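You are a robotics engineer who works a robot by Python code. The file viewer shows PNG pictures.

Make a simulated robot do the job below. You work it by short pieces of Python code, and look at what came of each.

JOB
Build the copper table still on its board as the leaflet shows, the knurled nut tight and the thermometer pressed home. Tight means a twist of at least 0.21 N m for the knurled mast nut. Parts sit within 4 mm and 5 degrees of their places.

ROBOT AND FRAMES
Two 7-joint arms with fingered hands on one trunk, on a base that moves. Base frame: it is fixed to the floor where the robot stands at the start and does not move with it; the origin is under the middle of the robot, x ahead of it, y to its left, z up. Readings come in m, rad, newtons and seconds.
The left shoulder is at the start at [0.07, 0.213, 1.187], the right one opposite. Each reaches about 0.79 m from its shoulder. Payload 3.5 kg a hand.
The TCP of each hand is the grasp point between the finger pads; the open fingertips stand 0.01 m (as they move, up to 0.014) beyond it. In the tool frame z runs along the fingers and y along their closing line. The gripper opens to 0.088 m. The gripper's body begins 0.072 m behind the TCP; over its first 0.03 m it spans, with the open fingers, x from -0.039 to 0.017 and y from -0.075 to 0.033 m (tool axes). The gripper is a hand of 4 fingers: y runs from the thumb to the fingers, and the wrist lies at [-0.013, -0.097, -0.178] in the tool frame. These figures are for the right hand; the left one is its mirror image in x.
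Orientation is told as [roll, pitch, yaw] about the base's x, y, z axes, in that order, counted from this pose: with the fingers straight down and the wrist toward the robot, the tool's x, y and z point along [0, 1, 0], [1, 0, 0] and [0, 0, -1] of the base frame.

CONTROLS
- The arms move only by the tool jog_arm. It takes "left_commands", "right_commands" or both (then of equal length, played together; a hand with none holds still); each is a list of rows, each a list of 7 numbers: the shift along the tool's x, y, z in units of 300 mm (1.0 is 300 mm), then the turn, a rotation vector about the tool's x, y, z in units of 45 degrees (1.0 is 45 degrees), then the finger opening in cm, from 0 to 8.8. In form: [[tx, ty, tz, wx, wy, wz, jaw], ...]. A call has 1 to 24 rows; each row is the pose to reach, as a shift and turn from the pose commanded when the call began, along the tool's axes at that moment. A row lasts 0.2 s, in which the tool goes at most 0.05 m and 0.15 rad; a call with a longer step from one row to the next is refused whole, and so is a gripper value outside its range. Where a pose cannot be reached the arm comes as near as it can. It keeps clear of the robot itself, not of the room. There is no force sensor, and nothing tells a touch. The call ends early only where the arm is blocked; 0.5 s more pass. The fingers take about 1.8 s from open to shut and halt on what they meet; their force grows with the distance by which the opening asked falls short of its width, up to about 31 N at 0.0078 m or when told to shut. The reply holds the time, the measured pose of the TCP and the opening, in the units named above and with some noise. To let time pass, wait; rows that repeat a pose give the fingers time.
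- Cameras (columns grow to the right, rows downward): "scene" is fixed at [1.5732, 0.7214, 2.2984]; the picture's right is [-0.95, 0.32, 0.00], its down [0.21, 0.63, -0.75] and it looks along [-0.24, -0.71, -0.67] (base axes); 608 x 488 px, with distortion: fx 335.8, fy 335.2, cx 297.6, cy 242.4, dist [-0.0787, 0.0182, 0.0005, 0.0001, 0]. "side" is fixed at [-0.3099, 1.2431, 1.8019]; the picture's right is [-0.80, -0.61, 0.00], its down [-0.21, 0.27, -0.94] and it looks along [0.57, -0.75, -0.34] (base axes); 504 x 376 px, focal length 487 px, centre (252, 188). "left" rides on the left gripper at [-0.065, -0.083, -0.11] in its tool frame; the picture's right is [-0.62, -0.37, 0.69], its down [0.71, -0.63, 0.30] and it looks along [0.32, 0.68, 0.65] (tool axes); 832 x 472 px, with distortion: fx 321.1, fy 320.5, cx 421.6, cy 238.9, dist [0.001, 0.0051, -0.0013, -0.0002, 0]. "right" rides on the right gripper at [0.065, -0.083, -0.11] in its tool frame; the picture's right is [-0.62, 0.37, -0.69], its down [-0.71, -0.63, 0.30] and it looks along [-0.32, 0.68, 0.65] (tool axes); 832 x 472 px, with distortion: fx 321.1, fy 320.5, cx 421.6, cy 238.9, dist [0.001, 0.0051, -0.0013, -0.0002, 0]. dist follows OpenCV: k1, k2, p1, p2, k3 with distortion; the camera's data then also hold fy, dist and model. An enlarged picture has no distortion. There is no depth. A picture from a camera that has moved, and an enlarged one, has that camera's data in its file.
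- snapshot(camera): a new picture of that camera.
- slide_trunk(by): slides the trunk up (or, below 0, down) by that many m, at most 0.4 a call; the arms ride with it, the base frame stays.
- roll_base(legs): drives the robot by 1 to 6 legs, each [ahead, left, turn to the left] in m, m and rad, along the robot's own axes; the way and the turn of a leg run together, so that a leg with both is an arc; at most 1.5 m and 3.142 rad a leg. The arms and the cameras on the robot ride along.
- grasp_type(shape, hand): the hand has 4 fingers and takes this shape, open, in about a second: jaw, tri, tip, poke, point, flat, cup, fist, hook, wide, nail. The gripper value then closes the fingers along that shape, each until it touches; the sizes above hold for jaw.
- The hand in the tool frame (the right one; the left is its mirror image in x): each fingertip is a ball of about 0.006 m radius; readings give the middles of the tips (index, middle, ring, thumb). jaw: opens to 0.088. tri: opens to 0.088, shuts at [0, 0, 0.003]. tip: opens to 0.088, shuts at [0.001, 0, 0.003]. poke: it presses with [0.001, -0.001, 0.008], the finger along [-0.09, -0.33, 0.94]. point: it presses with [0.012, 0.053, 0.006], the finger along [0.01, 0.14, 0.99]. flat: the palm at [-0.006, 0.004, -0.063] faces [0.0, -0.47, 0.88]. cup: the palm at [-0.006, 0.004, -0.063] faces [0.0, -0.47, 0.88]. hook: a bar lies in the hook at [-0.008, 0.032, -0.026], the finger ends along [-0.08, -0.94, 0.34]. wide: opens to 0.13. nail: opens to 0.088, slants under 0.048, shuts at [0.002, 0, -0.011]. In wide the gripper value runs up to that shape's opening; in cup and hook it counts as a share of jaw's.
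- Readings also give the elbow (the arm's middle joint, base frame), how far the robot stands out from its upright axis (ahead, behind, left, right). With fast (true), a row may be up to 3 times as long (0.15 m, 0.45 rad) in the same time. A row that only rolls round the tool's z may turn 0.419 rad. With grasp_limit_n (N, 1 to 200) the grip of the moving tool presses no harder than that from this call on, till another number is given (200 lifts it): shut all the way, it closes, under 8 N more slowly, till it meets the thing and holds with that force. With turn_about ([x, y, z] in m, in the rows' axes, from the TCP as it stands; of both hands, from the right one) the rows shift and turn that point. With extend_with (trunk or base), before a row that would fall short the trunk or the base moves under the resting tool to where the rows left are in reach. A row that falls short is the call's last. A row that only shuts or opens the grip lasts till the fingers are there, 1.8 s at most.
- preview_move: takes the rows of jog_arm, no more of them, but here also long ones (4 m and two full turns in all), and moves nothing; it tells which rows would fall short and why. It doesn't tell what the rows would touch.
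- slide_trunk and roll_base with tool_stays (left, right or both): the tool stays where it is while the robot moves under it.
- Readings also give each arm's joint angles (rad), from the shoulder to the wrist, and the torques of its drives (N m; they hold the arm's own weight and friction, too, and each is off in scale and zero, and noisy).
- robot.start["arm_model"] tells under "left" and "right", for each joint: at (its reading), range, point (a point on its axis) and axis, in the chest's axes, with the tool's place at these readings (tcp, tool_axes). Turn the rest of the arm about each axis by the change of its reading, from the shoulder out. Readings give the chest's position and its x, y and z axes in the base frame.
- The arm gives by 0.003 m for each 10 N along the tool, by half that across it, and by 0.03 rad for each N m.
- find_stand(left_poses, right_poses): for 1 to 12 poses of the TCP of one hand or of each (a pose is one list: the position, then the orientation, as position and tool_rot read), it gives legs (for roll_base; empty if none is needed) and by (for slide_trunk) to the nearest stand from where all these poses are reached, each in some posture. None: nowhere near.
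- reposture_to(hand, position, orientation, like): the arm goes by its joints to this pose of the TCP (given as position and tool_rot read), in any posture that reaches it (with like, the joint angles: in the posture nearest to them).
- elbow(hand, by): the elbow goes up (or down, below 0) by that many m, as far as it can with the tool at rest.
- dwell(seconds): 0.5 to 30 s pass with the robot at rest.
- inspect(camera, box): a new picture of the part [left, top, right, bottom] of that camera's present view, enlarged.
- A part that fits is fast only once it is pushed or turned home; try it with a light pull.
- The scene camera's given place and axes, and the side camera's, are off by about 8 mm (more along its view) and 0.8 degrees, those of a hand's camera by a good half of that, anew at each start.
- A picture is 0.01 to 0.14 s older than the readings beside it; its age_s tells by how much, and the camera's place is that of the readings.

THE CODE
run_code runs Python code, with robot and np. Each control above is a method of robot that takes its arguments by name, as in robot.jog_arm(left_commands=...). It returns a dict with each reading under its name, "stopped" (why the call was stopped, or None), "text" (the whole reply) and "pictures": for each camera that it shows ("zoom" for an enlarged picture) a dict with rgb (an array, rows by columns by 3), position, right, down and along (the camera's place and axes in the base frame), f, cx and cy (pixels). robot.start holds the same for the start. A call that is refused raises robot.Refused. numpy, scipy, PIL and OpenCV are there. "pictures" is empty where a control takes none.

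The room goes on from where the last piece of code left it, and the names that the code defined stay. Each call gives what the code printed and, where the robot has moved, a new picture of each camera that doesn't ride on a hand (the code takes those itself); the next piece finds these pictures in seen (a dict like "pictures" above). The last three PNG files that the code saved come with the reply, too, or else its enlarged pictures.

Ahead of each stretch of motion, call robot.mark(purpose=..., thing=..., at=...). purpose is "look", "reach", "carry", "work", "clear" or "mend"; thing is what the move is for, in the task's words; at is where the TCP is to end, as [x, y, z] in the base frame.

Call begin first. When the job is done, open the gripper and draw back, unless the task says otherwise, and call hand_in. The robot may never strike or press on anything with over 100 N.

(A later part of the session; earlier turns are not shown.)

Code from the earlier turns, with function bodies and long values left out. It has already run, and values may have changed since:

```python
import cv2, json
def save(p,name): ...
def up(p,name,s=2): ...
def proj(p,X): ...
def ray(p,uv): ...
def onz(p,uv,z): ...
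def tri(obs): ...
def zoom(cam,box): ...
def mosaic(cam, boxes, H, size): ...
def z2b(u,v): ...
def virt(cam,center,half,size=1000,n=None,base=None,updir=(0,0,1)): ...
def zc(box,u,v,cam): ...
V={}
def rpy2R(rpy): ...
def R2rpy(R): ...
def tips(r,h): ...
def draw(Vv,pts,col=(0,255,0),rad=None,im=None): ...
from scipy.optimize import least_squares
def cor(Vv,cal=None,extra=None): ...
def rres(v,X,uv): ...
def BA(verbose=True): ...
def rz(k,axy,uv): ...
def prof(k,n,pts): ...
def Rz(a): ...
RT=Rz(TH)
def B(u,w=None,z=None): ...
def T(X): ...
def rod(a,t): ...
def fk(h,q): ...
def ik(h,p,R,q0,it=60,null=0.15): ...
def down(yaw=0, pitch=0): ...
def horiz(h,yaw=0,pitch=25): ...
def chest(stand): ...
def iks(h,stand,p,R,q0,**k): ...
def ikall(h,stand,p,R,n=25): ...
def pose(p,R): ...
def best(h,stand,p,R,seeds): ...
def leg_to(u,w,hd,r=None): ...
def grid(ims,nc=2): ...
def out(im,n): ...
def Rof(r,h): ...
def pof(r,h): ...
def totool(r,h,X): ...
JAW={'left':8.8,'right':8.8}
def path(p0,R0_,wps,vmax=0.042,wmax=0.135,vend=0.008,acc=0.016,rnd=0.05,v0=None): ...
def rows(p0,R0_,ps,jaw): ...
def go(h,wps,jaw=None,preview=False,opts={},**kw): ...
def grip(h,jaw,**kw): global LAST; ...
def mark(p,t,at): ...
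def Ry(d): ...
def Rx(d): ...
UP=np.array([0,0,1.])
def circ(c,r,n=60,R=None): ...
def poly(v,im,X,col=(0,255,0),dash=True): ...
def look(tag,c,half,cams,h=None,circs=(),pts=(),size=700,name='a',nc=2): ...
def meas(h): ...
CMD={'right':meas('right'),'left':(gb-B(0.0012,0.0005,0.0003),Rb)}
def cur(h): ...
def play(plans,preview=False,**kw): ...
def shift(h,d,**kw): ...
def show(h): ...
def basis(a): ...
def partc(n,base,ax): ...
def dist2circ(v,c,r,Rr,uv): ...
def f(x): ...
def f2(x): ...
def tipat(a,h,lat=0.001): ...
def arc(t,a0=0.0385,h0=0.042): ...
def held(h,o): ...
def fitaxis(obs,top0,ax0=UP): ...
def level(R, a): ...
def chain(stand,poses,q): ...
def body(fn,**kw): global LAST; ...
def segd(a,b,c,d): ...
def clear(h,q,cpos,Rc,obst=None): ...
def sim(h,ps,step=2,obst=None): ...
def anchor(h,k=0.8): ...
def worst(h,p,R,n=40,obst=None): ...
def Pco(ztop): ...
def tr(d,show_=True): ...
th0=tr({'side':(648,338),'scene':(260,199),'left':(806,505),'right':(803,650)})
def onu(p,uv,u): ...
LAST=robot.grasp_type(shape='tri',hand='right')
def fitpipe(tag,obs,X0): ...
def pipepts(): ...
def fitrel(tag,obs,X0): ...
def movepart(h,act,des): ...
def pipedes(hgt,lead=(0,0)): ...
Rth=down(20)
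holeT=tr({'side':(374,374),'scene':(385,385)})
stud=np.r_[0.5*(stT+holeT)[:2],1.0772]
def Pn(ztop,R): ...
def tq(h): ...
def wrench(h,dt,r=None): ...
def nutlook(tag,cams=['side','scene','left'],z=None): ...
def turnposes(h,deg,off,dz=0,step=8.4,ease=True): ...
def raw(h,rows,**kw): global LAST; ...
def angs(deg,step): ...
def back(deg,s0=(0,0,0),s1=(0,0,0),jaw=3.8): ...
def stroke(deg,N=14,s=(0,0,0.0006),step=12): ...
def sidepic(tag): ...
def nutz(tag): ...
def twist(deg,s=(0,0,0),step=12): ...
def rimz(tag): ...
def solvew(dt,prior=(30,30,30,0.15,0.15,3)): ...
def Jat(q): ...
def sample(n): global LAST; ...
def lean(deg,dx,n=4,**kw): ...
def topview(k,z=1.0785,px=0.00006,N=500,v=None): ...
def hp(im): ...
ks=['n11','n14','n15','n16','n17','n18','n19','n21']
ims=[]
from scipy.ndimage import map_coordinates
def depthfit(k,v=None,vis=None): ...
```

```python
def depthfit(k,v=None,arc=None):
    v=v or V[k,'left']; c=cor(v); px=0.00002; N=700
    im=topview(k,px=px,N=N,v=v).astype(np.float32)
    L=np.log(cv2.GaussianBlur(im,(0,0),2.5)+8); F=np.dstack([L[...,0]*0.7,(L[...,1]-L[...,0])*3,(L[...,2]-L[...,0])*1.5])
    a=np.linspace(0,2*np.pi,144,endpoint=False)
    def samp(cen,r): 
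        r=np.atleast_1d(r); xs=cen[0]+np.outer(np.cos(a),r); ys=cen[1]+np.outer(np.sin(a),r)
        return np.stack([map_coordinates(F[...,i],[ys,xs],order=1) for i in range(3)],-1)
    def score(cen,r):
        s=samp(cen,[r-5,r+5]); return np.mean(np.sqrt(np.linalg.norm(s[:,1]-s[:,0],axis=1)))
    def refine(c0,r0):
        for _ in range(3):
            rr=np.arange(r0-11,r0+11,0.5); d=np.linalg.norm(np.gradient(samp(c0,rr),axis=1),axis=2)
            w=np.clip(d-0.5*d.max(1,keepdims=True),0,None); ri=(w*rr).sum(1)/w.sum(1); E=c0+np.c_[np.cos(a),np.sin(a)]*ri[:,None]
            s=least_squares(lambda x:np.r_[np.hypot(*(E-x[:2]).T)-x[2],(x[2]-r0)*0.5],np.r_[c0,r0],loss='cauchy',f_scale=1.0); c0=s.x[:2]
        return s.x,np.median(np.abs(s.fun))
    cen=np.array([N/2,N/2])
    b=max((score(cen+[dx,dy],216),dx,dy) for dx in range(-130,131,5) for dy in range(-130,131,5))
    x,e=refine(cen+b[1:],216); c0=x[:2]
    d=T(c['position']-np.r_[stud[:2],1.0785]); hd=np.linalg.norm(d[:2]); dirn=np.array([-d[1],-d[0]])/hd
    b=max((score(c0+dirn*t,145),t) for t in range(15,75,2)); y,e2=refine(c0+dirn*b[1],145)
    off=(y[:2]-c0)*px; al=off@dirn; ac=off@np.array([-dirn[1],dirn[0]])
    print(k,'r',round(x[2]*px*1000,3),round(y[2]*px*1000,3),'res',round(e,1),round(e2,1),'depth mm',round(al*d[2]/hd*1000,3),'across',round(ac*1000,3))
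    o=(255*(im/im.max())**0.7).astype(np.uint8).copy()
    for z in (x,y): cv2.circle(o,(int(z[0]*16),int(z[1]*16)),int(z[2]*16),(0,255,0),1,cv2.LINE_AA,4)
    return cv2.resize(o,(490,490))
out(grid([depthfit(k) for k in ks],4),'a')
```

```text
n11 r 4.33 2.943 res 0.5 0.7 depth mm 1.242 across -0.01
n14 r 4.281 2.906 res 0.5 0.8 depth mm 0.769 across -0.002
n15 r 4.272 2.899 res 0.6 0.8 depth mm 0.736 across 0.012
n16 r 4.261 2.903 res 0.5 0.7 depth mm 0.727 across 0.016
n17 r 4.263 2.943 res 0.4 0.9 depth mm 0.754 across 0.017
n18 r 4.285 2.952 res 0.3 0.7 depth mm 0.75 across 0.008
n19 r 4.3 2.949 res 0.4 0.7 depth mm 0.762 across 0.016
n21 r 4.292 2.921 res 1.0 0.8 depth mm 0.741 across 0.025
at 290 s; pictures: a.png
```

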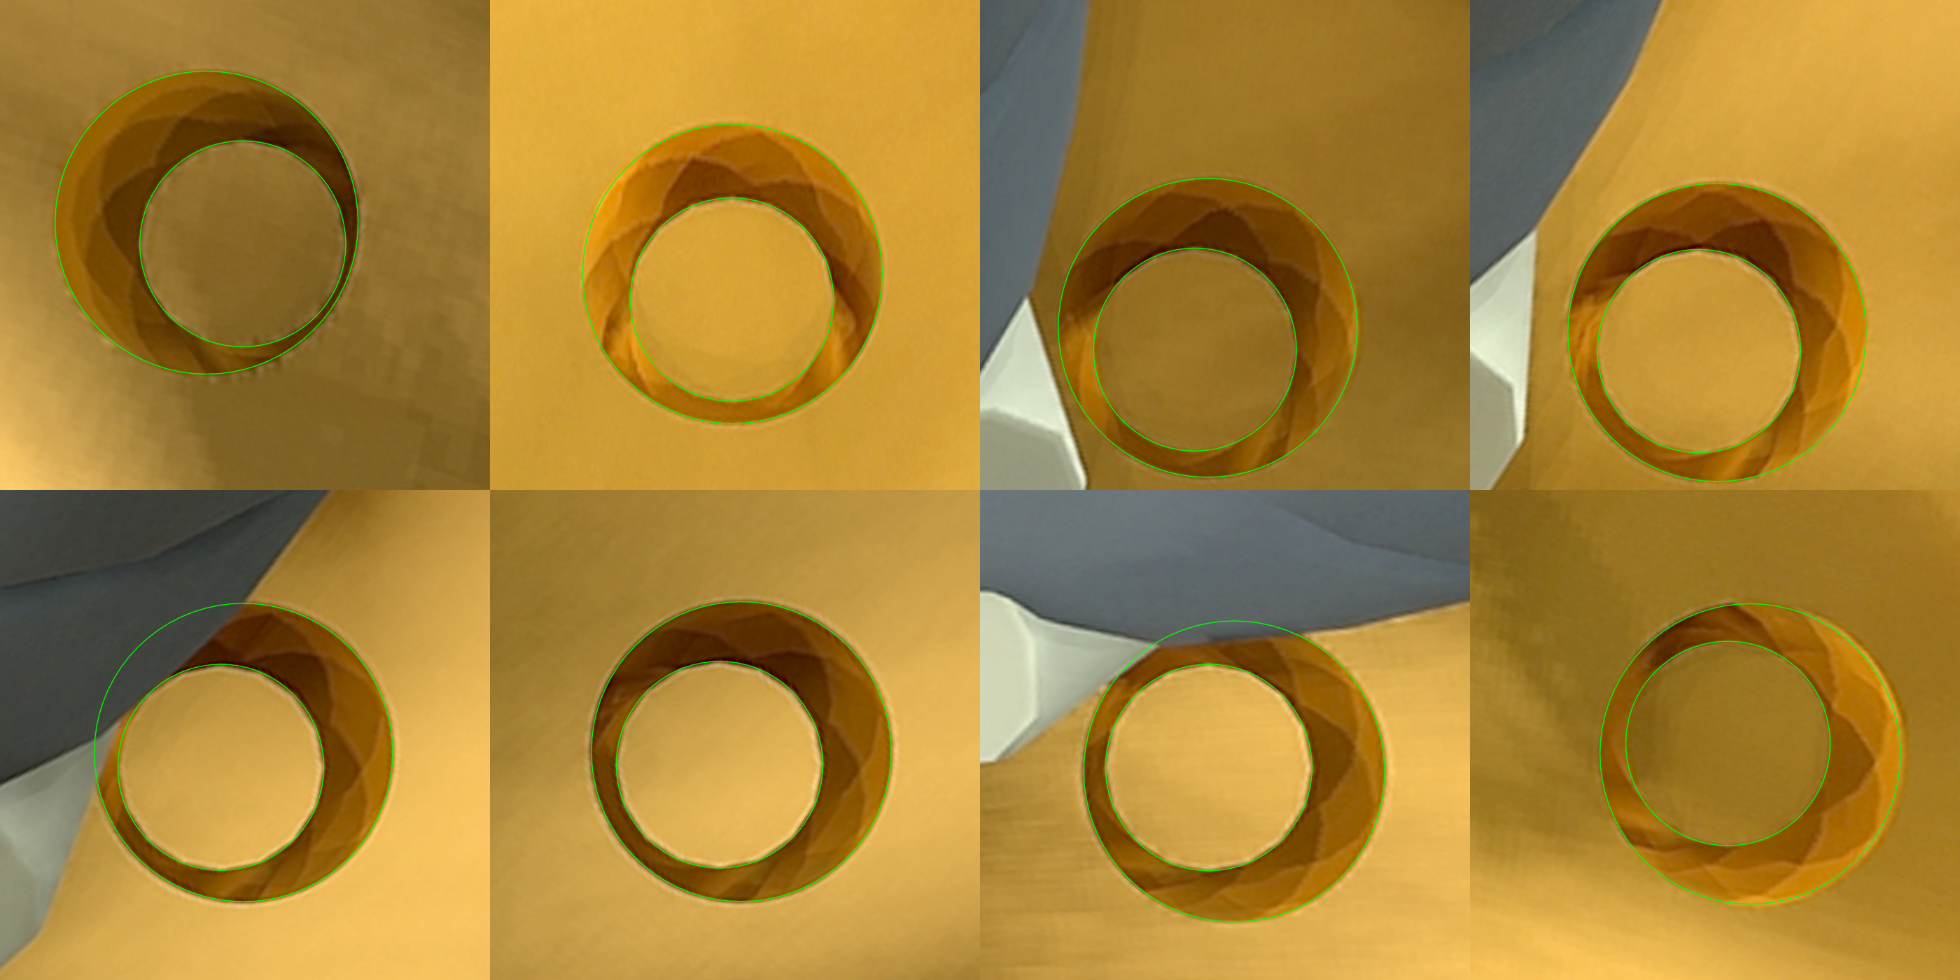

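```python
mark('mend','knurled mast nut',np.r_[stud[:2],1.0768])
p,R=cur('left'); s=R.T@(RT@np.array([0.0038,-0.0028,0.0004]))
raw('left',[(s,-a,4.0) for a in angs(62,15)])
print(totool(LAST,'left',np.r_[stud[:2],1.0735]))
stroke(62,N=22,s=(0,0,0),step=13)
tS7=tq('left').copy(); print(np.round(np.array(LAST['left_fingertips'])*1000,1).tolist())
b154=np.array([20.55,2.91,2.01,-2.7,-0.3,-0.03,0.15])
solvew(tS7-b154,prior=(30,30,30,0.05,0.05,3)); solvew(tS7-b154)
print(totool(LAST,'left',np.r_[stud[:2],1.0735]))
look('n22',holeT+0.012*UP,0.03,['left','side'],size=700)
```

```text
left t 291.8 T [ 0.6813 -0.4005  1.0764] rpy [  0.1   0.2 -92. ] w 0.0406 q [2.234, 0.454, 0.965, 1.745, 0.422, -0.672, -1.567] tq [19.56, -0.83, 3.42, -2.19, -0.72, 0.09, 0.11] stop None
  meas-cmd mm [ 0.9 -0.2 -1.4] deg [ 0.17 -0.06 -0.01]
[ 0.00044012 -0.00170517  0.00290557]
left t 294.6 T [ 0.6856 -0.4043  1.0751] rpy [   0.2    0.2 -153.1] w 0.0148 q [2.215, 0.024, 0.654, 1.262, 0.117, -1.48, -2.313] tq [21.27, 3.8, 1.74, -0.58, 0.0, -2.4, 0.23] stop None
  meas-cmd mm [ 5.2 -4.1 -2.7] deg [-0.08 -0.23  0.91]
[[-7.0, 17.1, 3.9], [9.7, 7.6, 1.3], [20.4, -3.9, -55.6], [-14.3, -13.4, 0.4]]
F,M [-7.98  6.37  4.5  -0.   -0.   -0.37] sd [0.49 0.51 0.67 0.05 0.05 0.05]
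F,M [-8.07  6.43  4.5  -0.03 -0.01 -0.36] sd [0.79 0.59 0.69 0.14 0.14 0.09]
[-0.00663194  0.00086425  0.00157753]
at 295 s; pictures: scene, side, a.png
```

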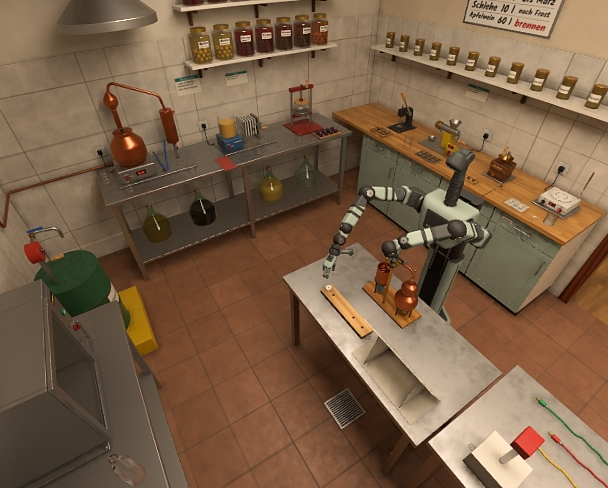

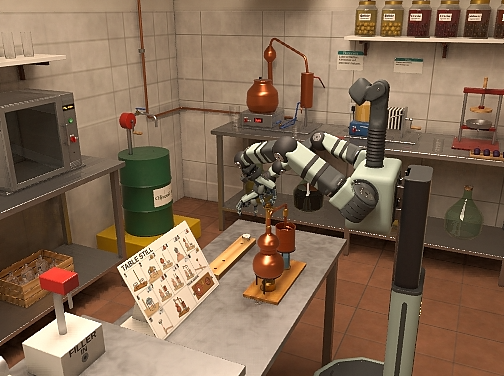

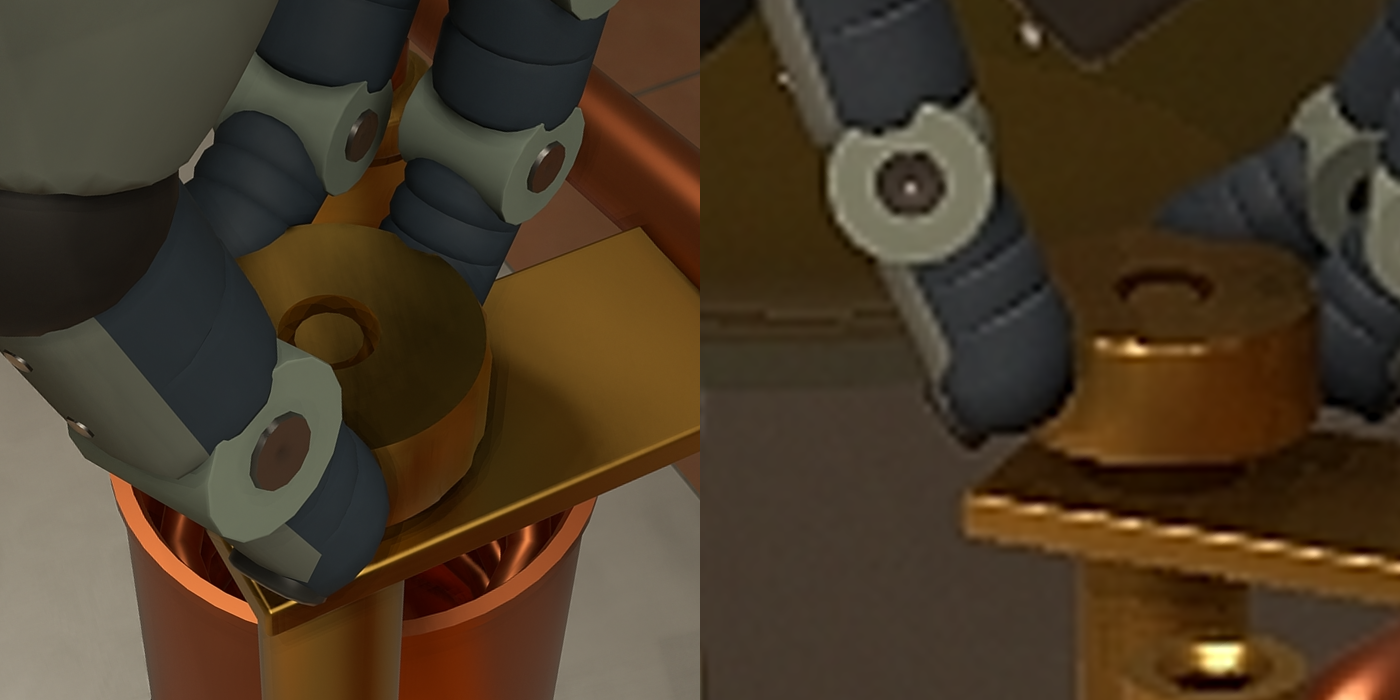

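```python
p,R=cur('left'); pw=B(0.73,-0.17,1.145)
wps=[(p+0.075*UP,R),(pw,down(-70))]
mark('clear','knurled mast nut',pw)
grip('left',4.2)
solvew(tS7-tq('left'),prior=(30,30,30,0.05,0.05,3))
look('n23',holeT+0.012*UP,0.03,['left'],size=700,name='b'); _=depthfit('n23')
go('left',wps,rnd=0.035)
look('t0',B(0.645,-0.39,1.05),0.125,['side','scene'],size=900)
look('t1',th0-0.005*UP,0.045,['side','scene','right'],size=600,nc=3,name='b')
```

```text
left t 296.3 T [ 0.6819 -0.3997  1.0771] rpy [  -0.2   -0.1 -153.8] w 0.0428 q [2.215, 0.017, 0.649, 1.257, 0.113, -1.496, -2.316] tq [21.73, 3.46, 2.01, -2.42, -0.23, -0.04, 0.14] stop None
[[-6.7, 27.1, 3.3], [8.3, 26.9, 2.9], [20.5, -5.2, -46.5], [-0.4, -27.4, 1.5]]
F,M [-8.05  5.93  4.27  0.    0.01 -0.35] sd [0.48 0.51 0.67 0.05 0.05 0.06]
n23 r 4.331 2.96 res 0.6 0.6 depth mm 0.774 across 0.013
["left joints allow a turn about the tool's z of: [2.967, -3.142]"]
left t 300.3 T [ 0.7316 -0.1705  1.1447] rpy [ -0.1   0.  -70.1] w 0.0428 q [2.512, 0.752, 0.621, 1.496, 0.593, -0.967, -1.745] tq [17.53, -5.87, 3.64, -1.91, -0.54, 0.1, 0.15] stop None
  meas-cmd mm [ 1.6 -0.5 -0.3] deg [-0.02  0.05 -0.07]
at 300 s; pictures: scene, side, a.png, b.png
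```

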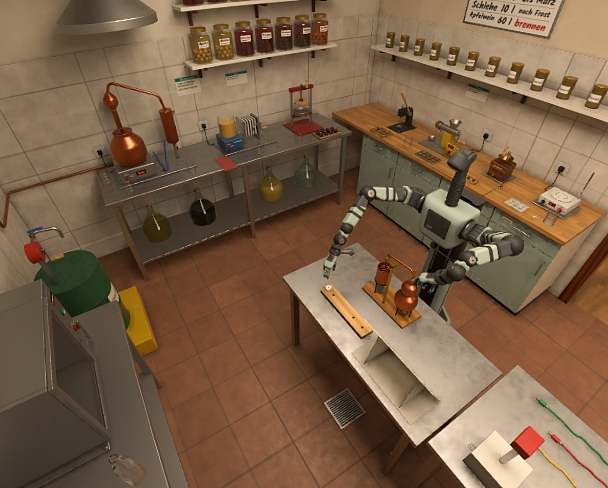

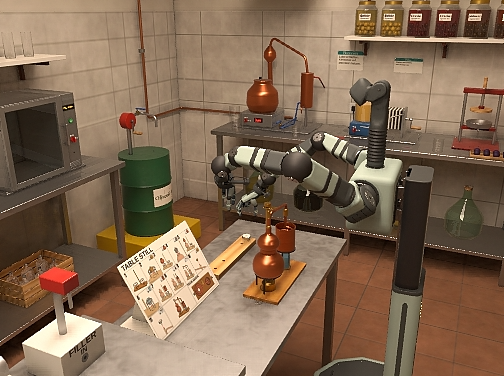

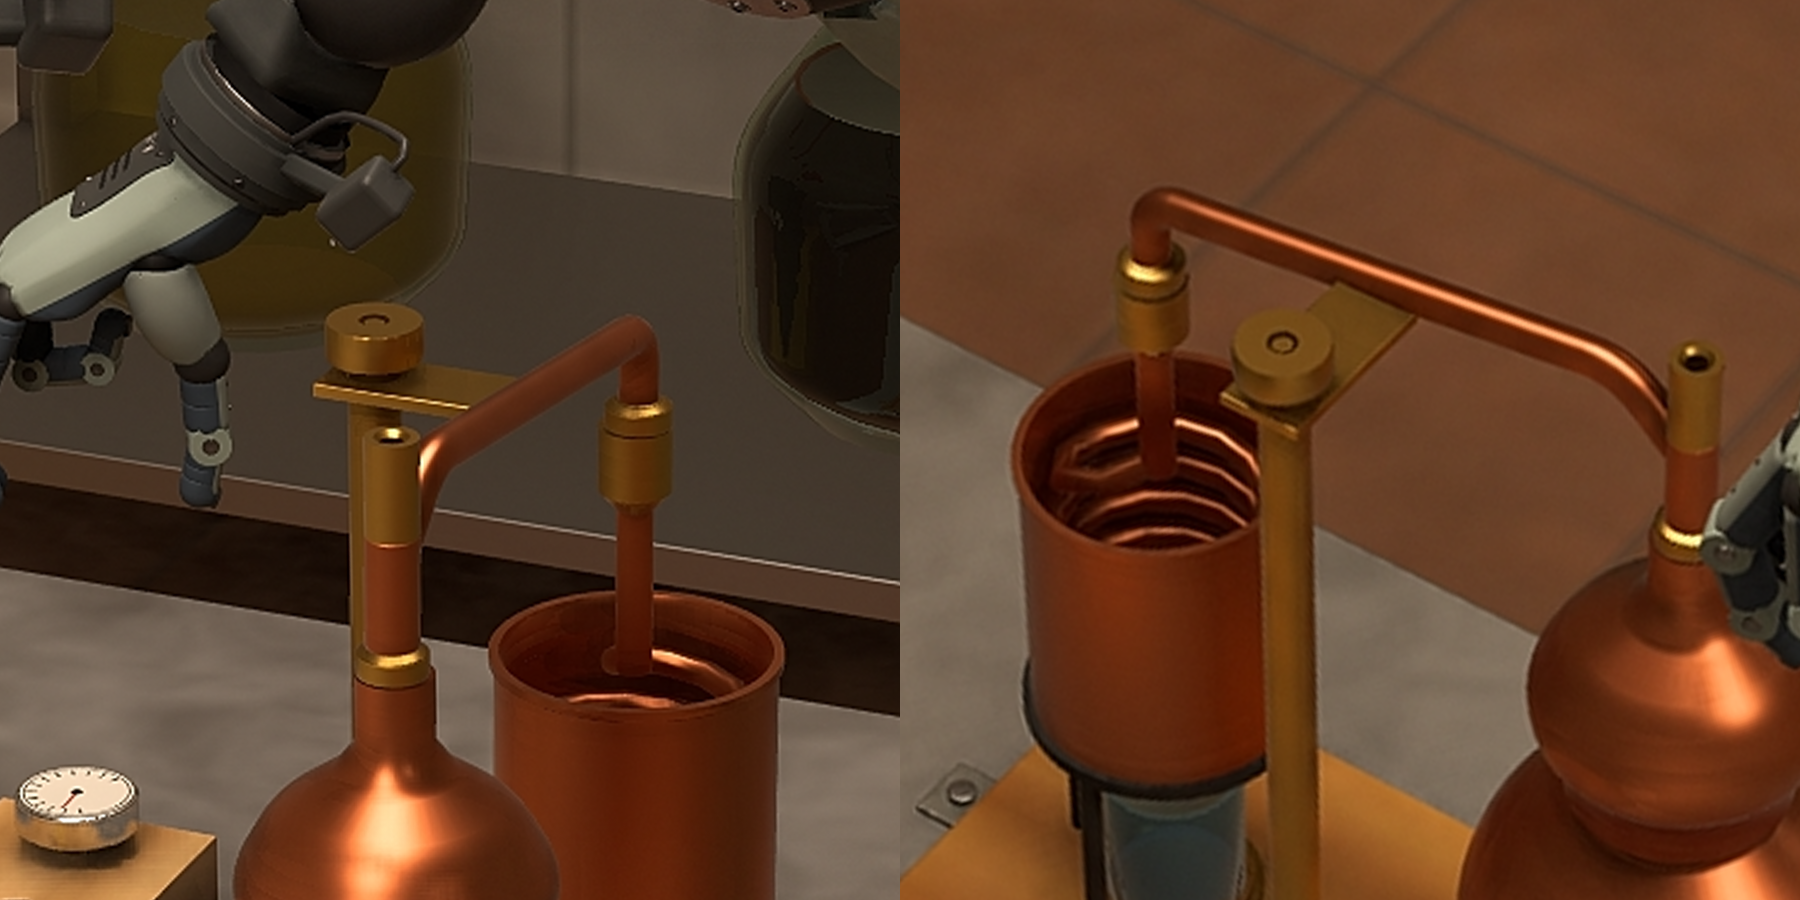

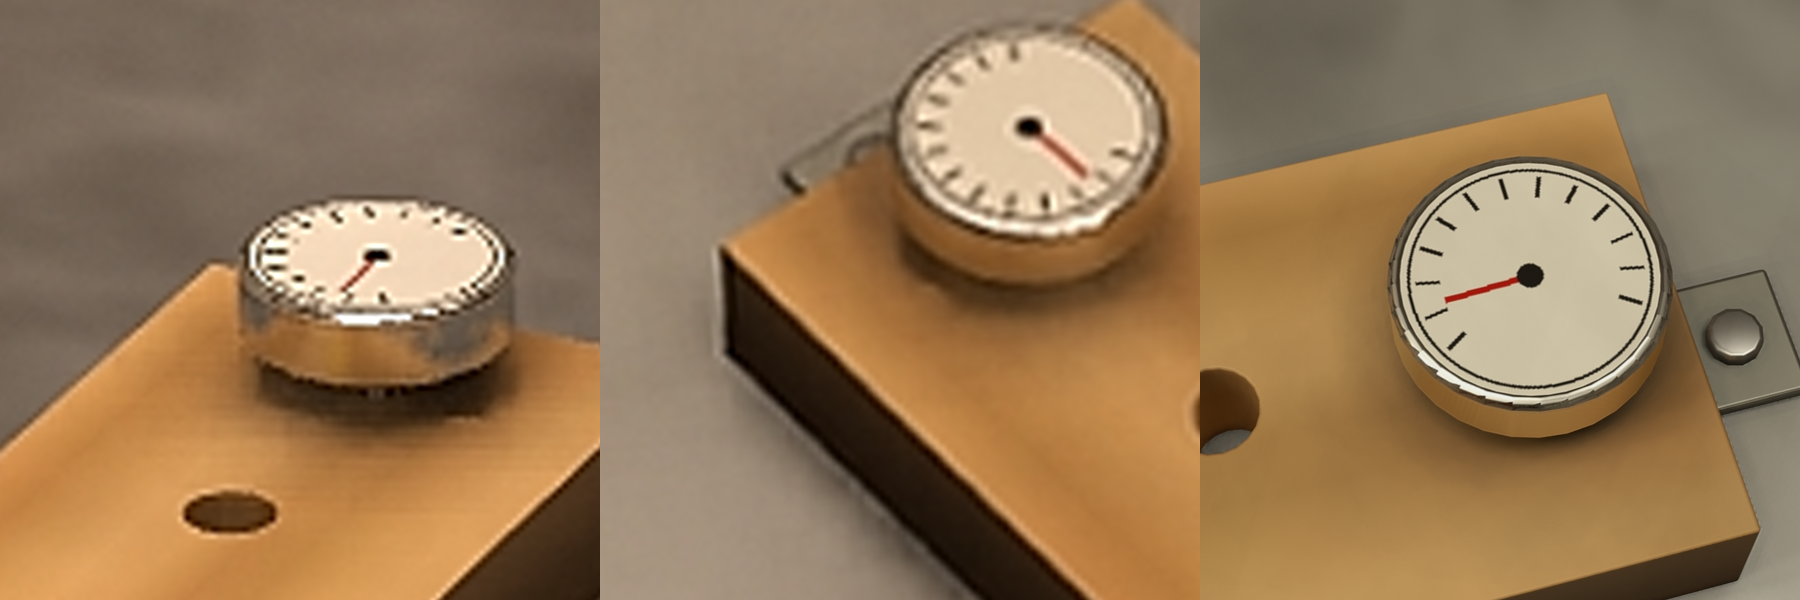

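```python
cv={k:cor(V['t0',k]) for k in ['side','scene']}
portT=tr({'side':(392,437),'scene':(795,359)})
cv={k:cor(V['t1',k]) for k in ['side','scene','right']}
th0=tr({'side':(377,256),'scene':(429,127)}); tr({'side':(377,256),'scene':(429,127),'right':(330,275)})
anchor('right',1.0)
pt=np.r_[th0[:2],0.7835]-Rth@np.array([0,0.0003,0])
mark('reach','thermometer',pt)
go('right',[(pt+0.04*UP,Rth),(pt,Rth,0.014)],jaw=5.4,vmax=0.03,vend=0.004,rnd=0.02)
print((tips(LAST,'right')@RT).round(4))
look('t2',th0-0.005*UP,0.05,['side','scene','right'],h='right',circs=[(th0-0.001*UP,0.0205)],size=600,nc=3)
```

```text
[ 0.6336 -0.2966  1.0905] [0.2 0.2]
[ 0.8943 -0.6421  0.7868] [0.1 0.1]
[ 0.8942 -0.6422  0.7867] [0.2 0.2 0.2]
["right joints allow a turn about the tool's z of: [1.047, -0.349]"]
right t 302.6 T [ 0.8947 -0.6407  0.7853] rpy [ 0.1 -0.1 20.2] w 0.0543 q [1.527, 0.349, 0.51, 0.915, 0.045, -0.117, -0.815] tq [16.42, -1.29, 3.21, -3.7, -0.67, 0.28, -0.05] stop None
  meas-cmd mm [0.6 1.5 1.8] deg [ 0.09 -0.09  0.17]
[[ 0.9237 -0.6217  0.7825]
 [ 0.9278 -0.636   0.781 ]
 [ 0.8958 -0.6626  0.8326]
 [ 0.8634 -0.6521  0.7818]]
at 303 s; pictures: scene, side, a.png
```

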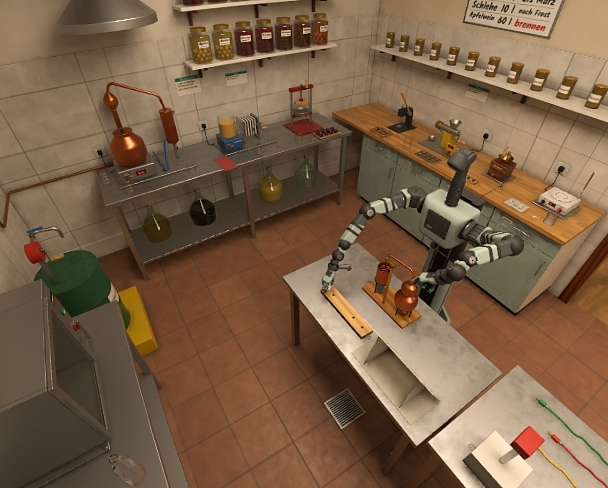

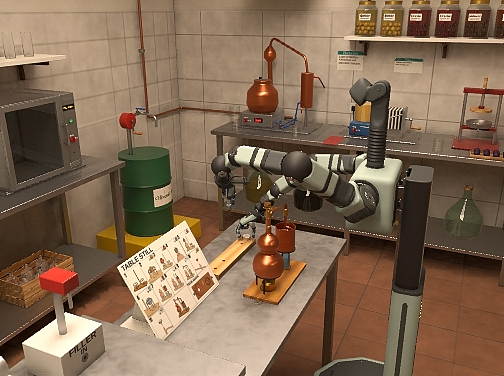

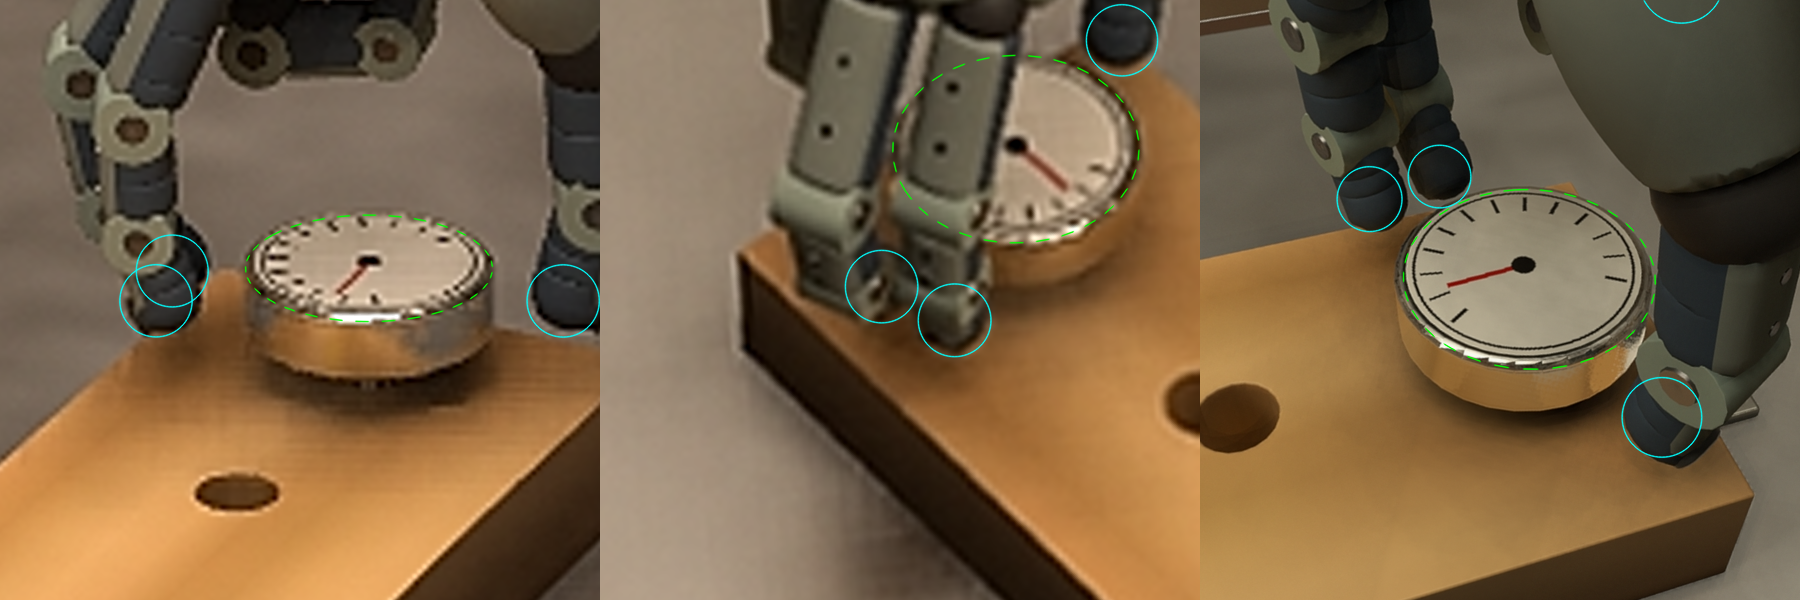

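```python
p,R=cur('right'); p2=p+RT@np.array([-0.0003,-0.0008,-0.0022])
play({'right':([(p2,R),(p2,R)],[4.8,0.0])},grasp_limit_n=14); JAW['right']=0.0
G2=LAST
print(np.round(np.array(LAST['right_fingertips'])*1000,1).tolist())
look('t3',th0-0.005*UP,0.05,['side','scene','right'],h='right',circs=[(th0-0.001*UP,0.0205)],size=600,nc=3,name='b')
tho=totool(G2,'right',th0); print(tho)
if 0.030<LAST['right_gripper_width']<0.043:
    mark('carry','thermometer',portT+0.02*UP)
    go('right',[(p2+0.025*UP,R,0.009),(p2+0.075*UP,R)],vmax=0.022,vend=0.005)
    tt=held('right',tho)
    look('t4',tt-0.022*UP,0.05,['side','scene','right'],circs=[(tt-0.001*UP,0.0205)],pts=[tt-z*UP for z in (0,0.02,0.03,0.04)],size=600,nc=3)
```

```text
["right joints allow a turn about the tool's z of: [1.047, -0.349]"]
right t 304.5 T [ 0.8945 -0.6408  0.783 ] rpy [ 0.1  0.  20.2] w 0.034 q [1.52, 0.347, 0.51, 0.906, 0.042, -0.119, -0.815] tq [17.07, -1.16, 3.06, -3.66, -0.73, 0.3, -0.1] stop None
  meas-cmd mm [0.7 2.2 1.7] deg [0.05 0.02 0.17]
[[8.0, 22.7, 2.4], [-7.3, 22.3, 2.9], [-20.6, -6.1, -49.8], [-0.1, -25.1, 2.3]]
[-0.00119717 -0.00059217 -0.00381604]
["right joints allow a turn about the tool's z of: [1.222, -0.698]"]
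right t 306.2 T [ 0.8932 -0.6435  0.8575] rpy [ 0.1 -0.1 20.2] w 0.0333 q [1.754, 0.428, 0.524, 1.147, 0.152, -0.103, -0.834] tq [16.73, -2.25, 3.97, -3.69, -0.8, 0.21, -0.01] stop None
  meas-cmd mm [-0.5 -0.6  1.2] deg [ 0.09 -0.09  0.17]
at 306 s; pictures: scene, side, b.png, a.png
```

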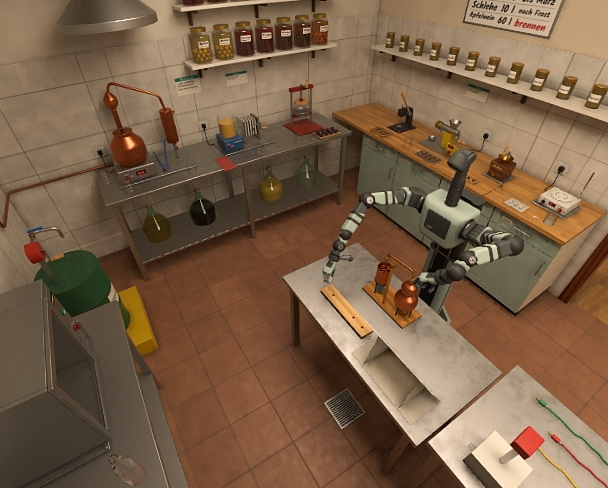

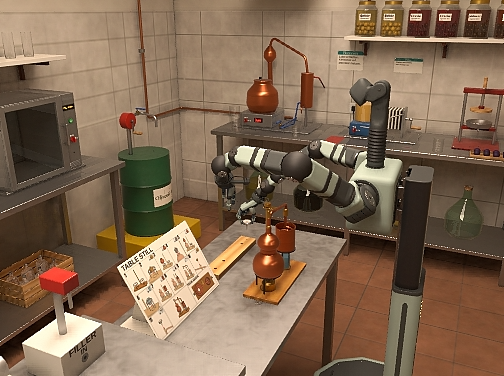

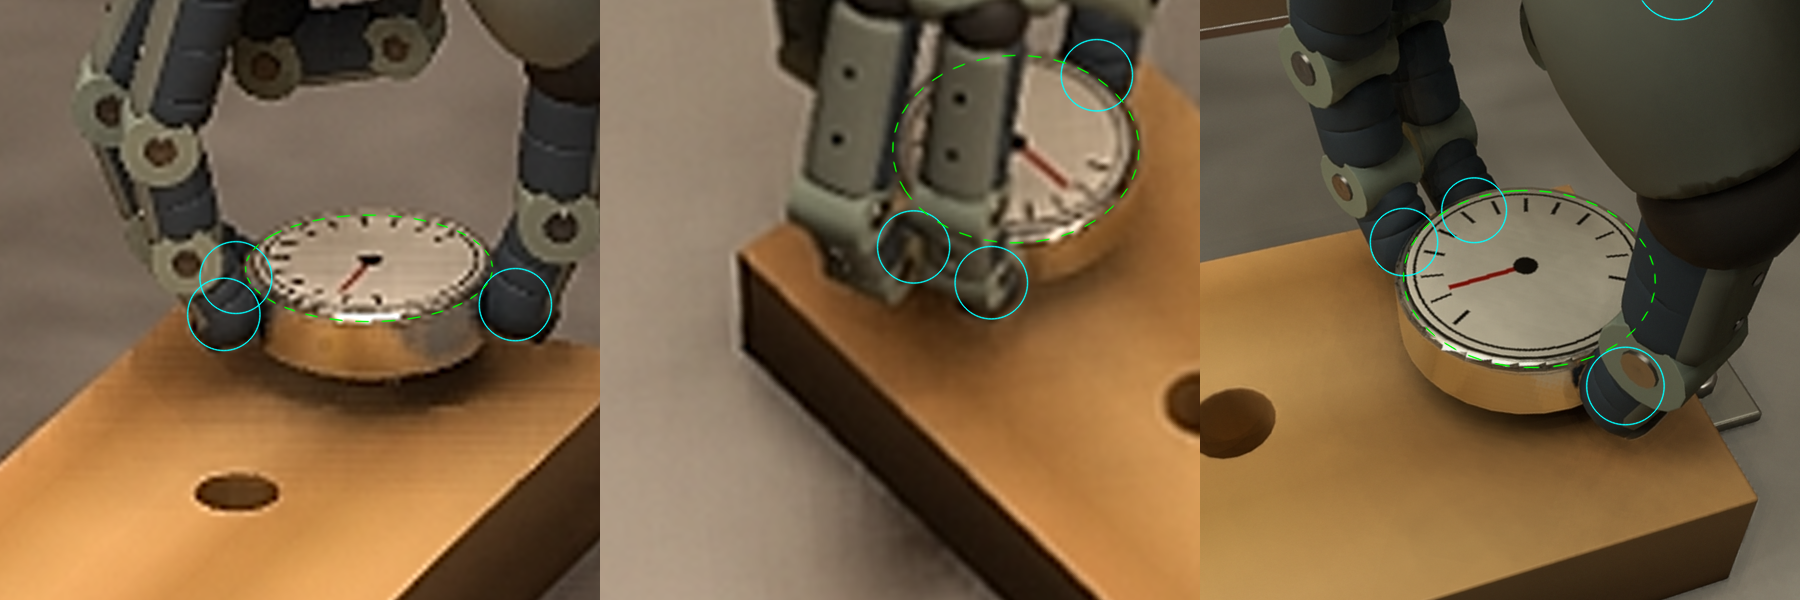

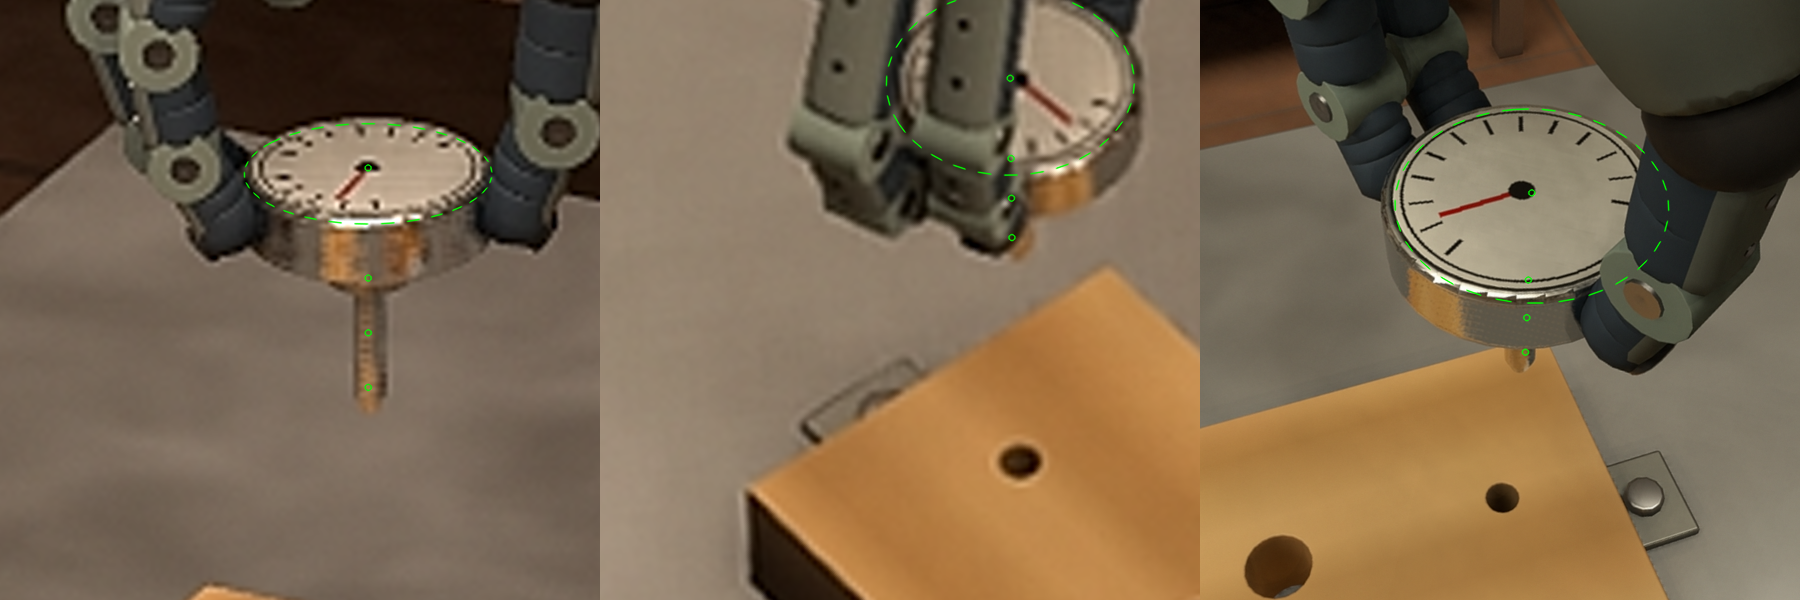

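```python
tt_,ta=fitaxis([(('t4','side'),0,367,167),(('t4','side'),0.0445,370,411),(('t4','scene'),0,419,79),(('t4','scene'),0.0445,418,None),(('t4','right'),0,321,190),(('t4','right'),0.0445,320,None)],tt)
p,R=meas('right'); tho=R.T@(tt_-p); tao=R.T@ta
Rt2=level(cur('right')[1],ta)
def Pt(ztop): return np.r_[portT[:2],ztop]-Rt2@tho
wps=[(B(0.87,-0.61,1.16),Rt2),(Pt(1.175),Rt2),(Pt(1.144),Rt2,0.012)]
kw=dict(rnd=[0.12,0.02],vmax=0.04,acc=0.013)
r=go('right',wps,preview=True,**kw)
for q_,R_ in path(*cur('right'),wps,**kw): print(T(q_).round(3),end=' ')
```

```text
top [ 0.8926 -0.6432  0.8622] tilt(u,w) deg [0.4 0.9] res [-0.2 -0.1 -0.1 -0.2 -0.1 -0.   0.2  0.1  0.4  0.1]
20 rows; every row is in reach
right fingertips at the last pose, as now bent (base frame): [[0.697, -0.132, 1.139], [0.707, -0.145, 1.138], [0.691, -0.172, 1.196], [0.662, -0.165, 1.139]]
[ 0.893 -0.641  0.87 ] [ 0.891 -0.639  0.897] [ 0.888 -0.635  0.934] [ 0.885 -0.63   0.973] [ 0.882 -0.626  1.011] [ 0.878 -0.622  1.05 ] [ 0.872 -0.613  1.088] [ 0.86  -0.597  1.121] [ 0.842 -0.573  1.146] [ 0.82  -0.543  1.159] [ 0.796 -0.512  1.163] [ 0.773 -0.481  1.164] [ 0.749 -0.45   1.165] [ 0.726 -0.418  1.166] [ 0.702 -0.387  1.167] [ 0.678 -0.356  1.168] [ 0.655 -0.325  1.169] [ 0.638 -0.302  1.166] [ 0.634 -0.297  1.15 ] [ 0.634 -0.297  1.139]
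at 306 s; pictures: scene, side
```

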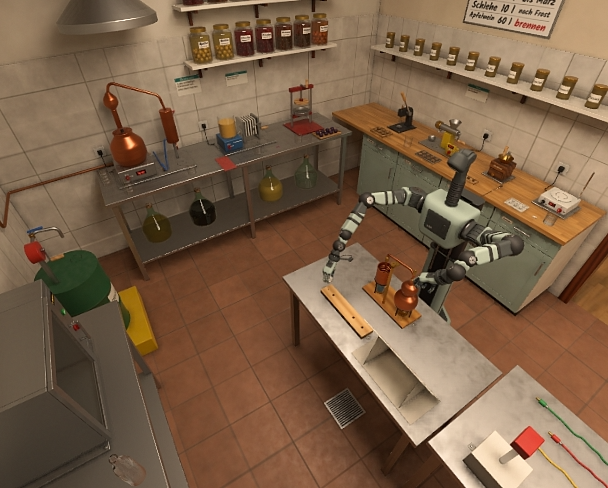

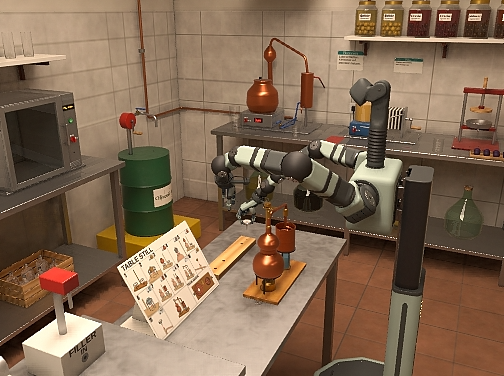

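```python
go('right',wps,**kw)
tt=held('right',tho); print(T(tt),T(portT))
look('t5',portT+0.022*UP,0.05,['side','scene','right','left'],pts=[portT,portT+0.009*UP,portT+0.0535*UP],size=800)
```

```text
["right joints allow a turn about the tool's z of: [0.175, -2.793]"]
right t 311.2 T [ 0.6351 -0.2968  1.1404] rpy [ 0.9 -0.7 20. ] w 0.0331 q [2.651, -0.154, 1.157, 1.789, 0.82, -0.253, 0.197] tq [8.76, 5.99, 2.02, -5.23, 0.01, 0.54, -0.11] stop None
  meas-cmd mm [0.9 0.2 1.1] deg [ 0.2  -0.01  0.01]
[ 0.63443228 -0.29646966  1.14513116] [ 0.63355555 -0.29664107  1.09045498]
at 311 s; pictures: scene, side, a.png
```

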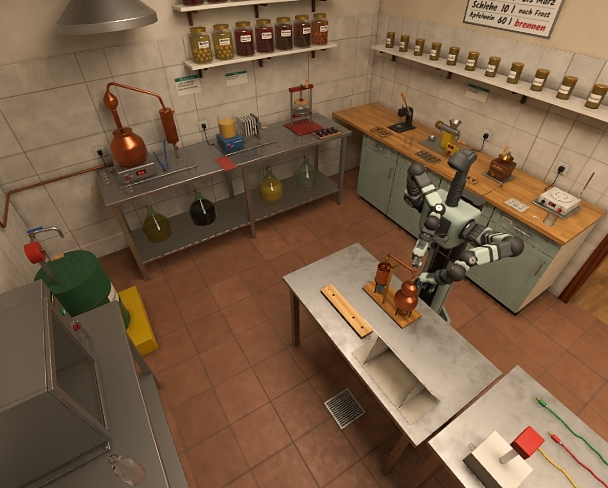

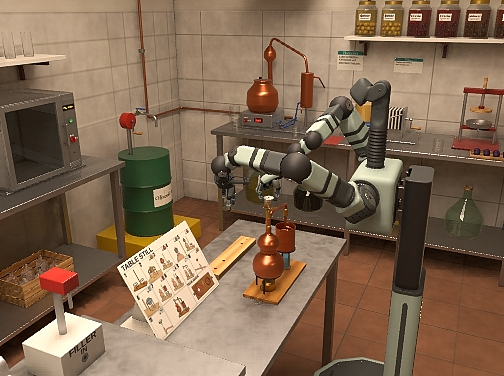

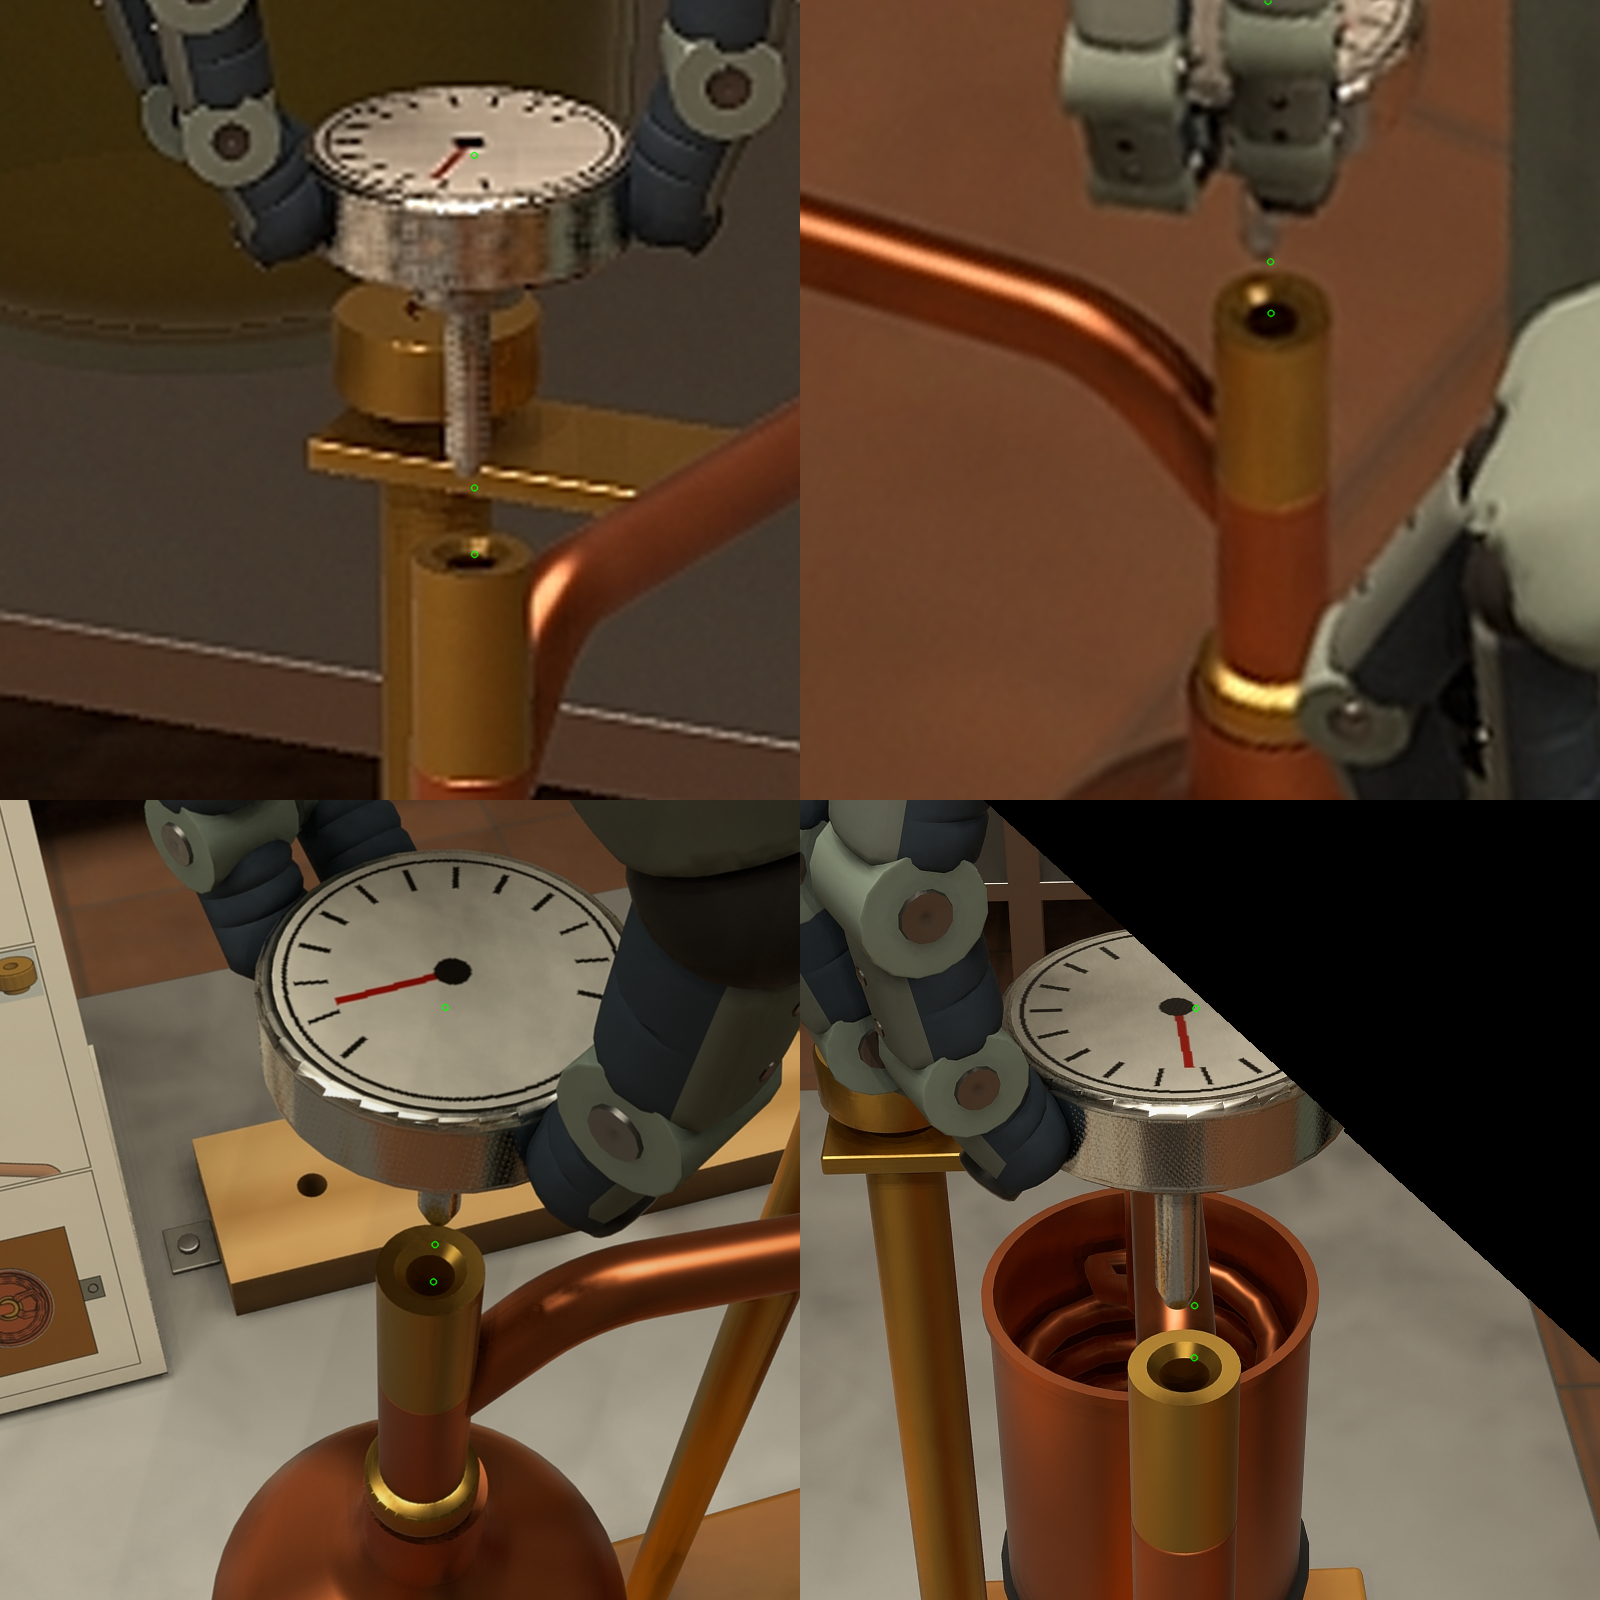

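```python
p,R=cur('right'); d=RT@np.array([-0.0009,0.0010,0])
tr0=tq('right').copy()
go('right',[(p+d-0.005*UP,R),(p+d-0.027*UP,R)],vmax=0.006,vend=0.003,rnd=0.002)
print((tq('right')-tr0).round(2))
tt=held('right',tho); print(T(tt))
look('t6',portT+0.012*UP,0.04,['side','right','left'],pts=[portT,portT+0.020*UP,portT+0.028*UP],size=600,nc=3)
```

```text
["right joints allow a turn about the tool's z of: [0.175, -2.793]"]
right t 312.5 T [ 0.6335 -0.2956  1.1166] rpy [ 0.9 -0.7 19.9] w 0.0331 q [2.613, -0.18, 1.141, 1.824, 0.808, -0.182, 0.236] tq [8.54, 5.07, 2.28, -3.78, 0.13, 0.22, -0.06] stop None
  meas-cmd mm [0.2 0.4 4.3] deg [ 0.2  -0.01 -0.05]
[-0.22 -0.92  0.26  1.45  0.12 -0.32  0.05]
[ 0.63285046 -0.29529565  1.12133116]
at 313 s; pictures: scene, side, a.png
```

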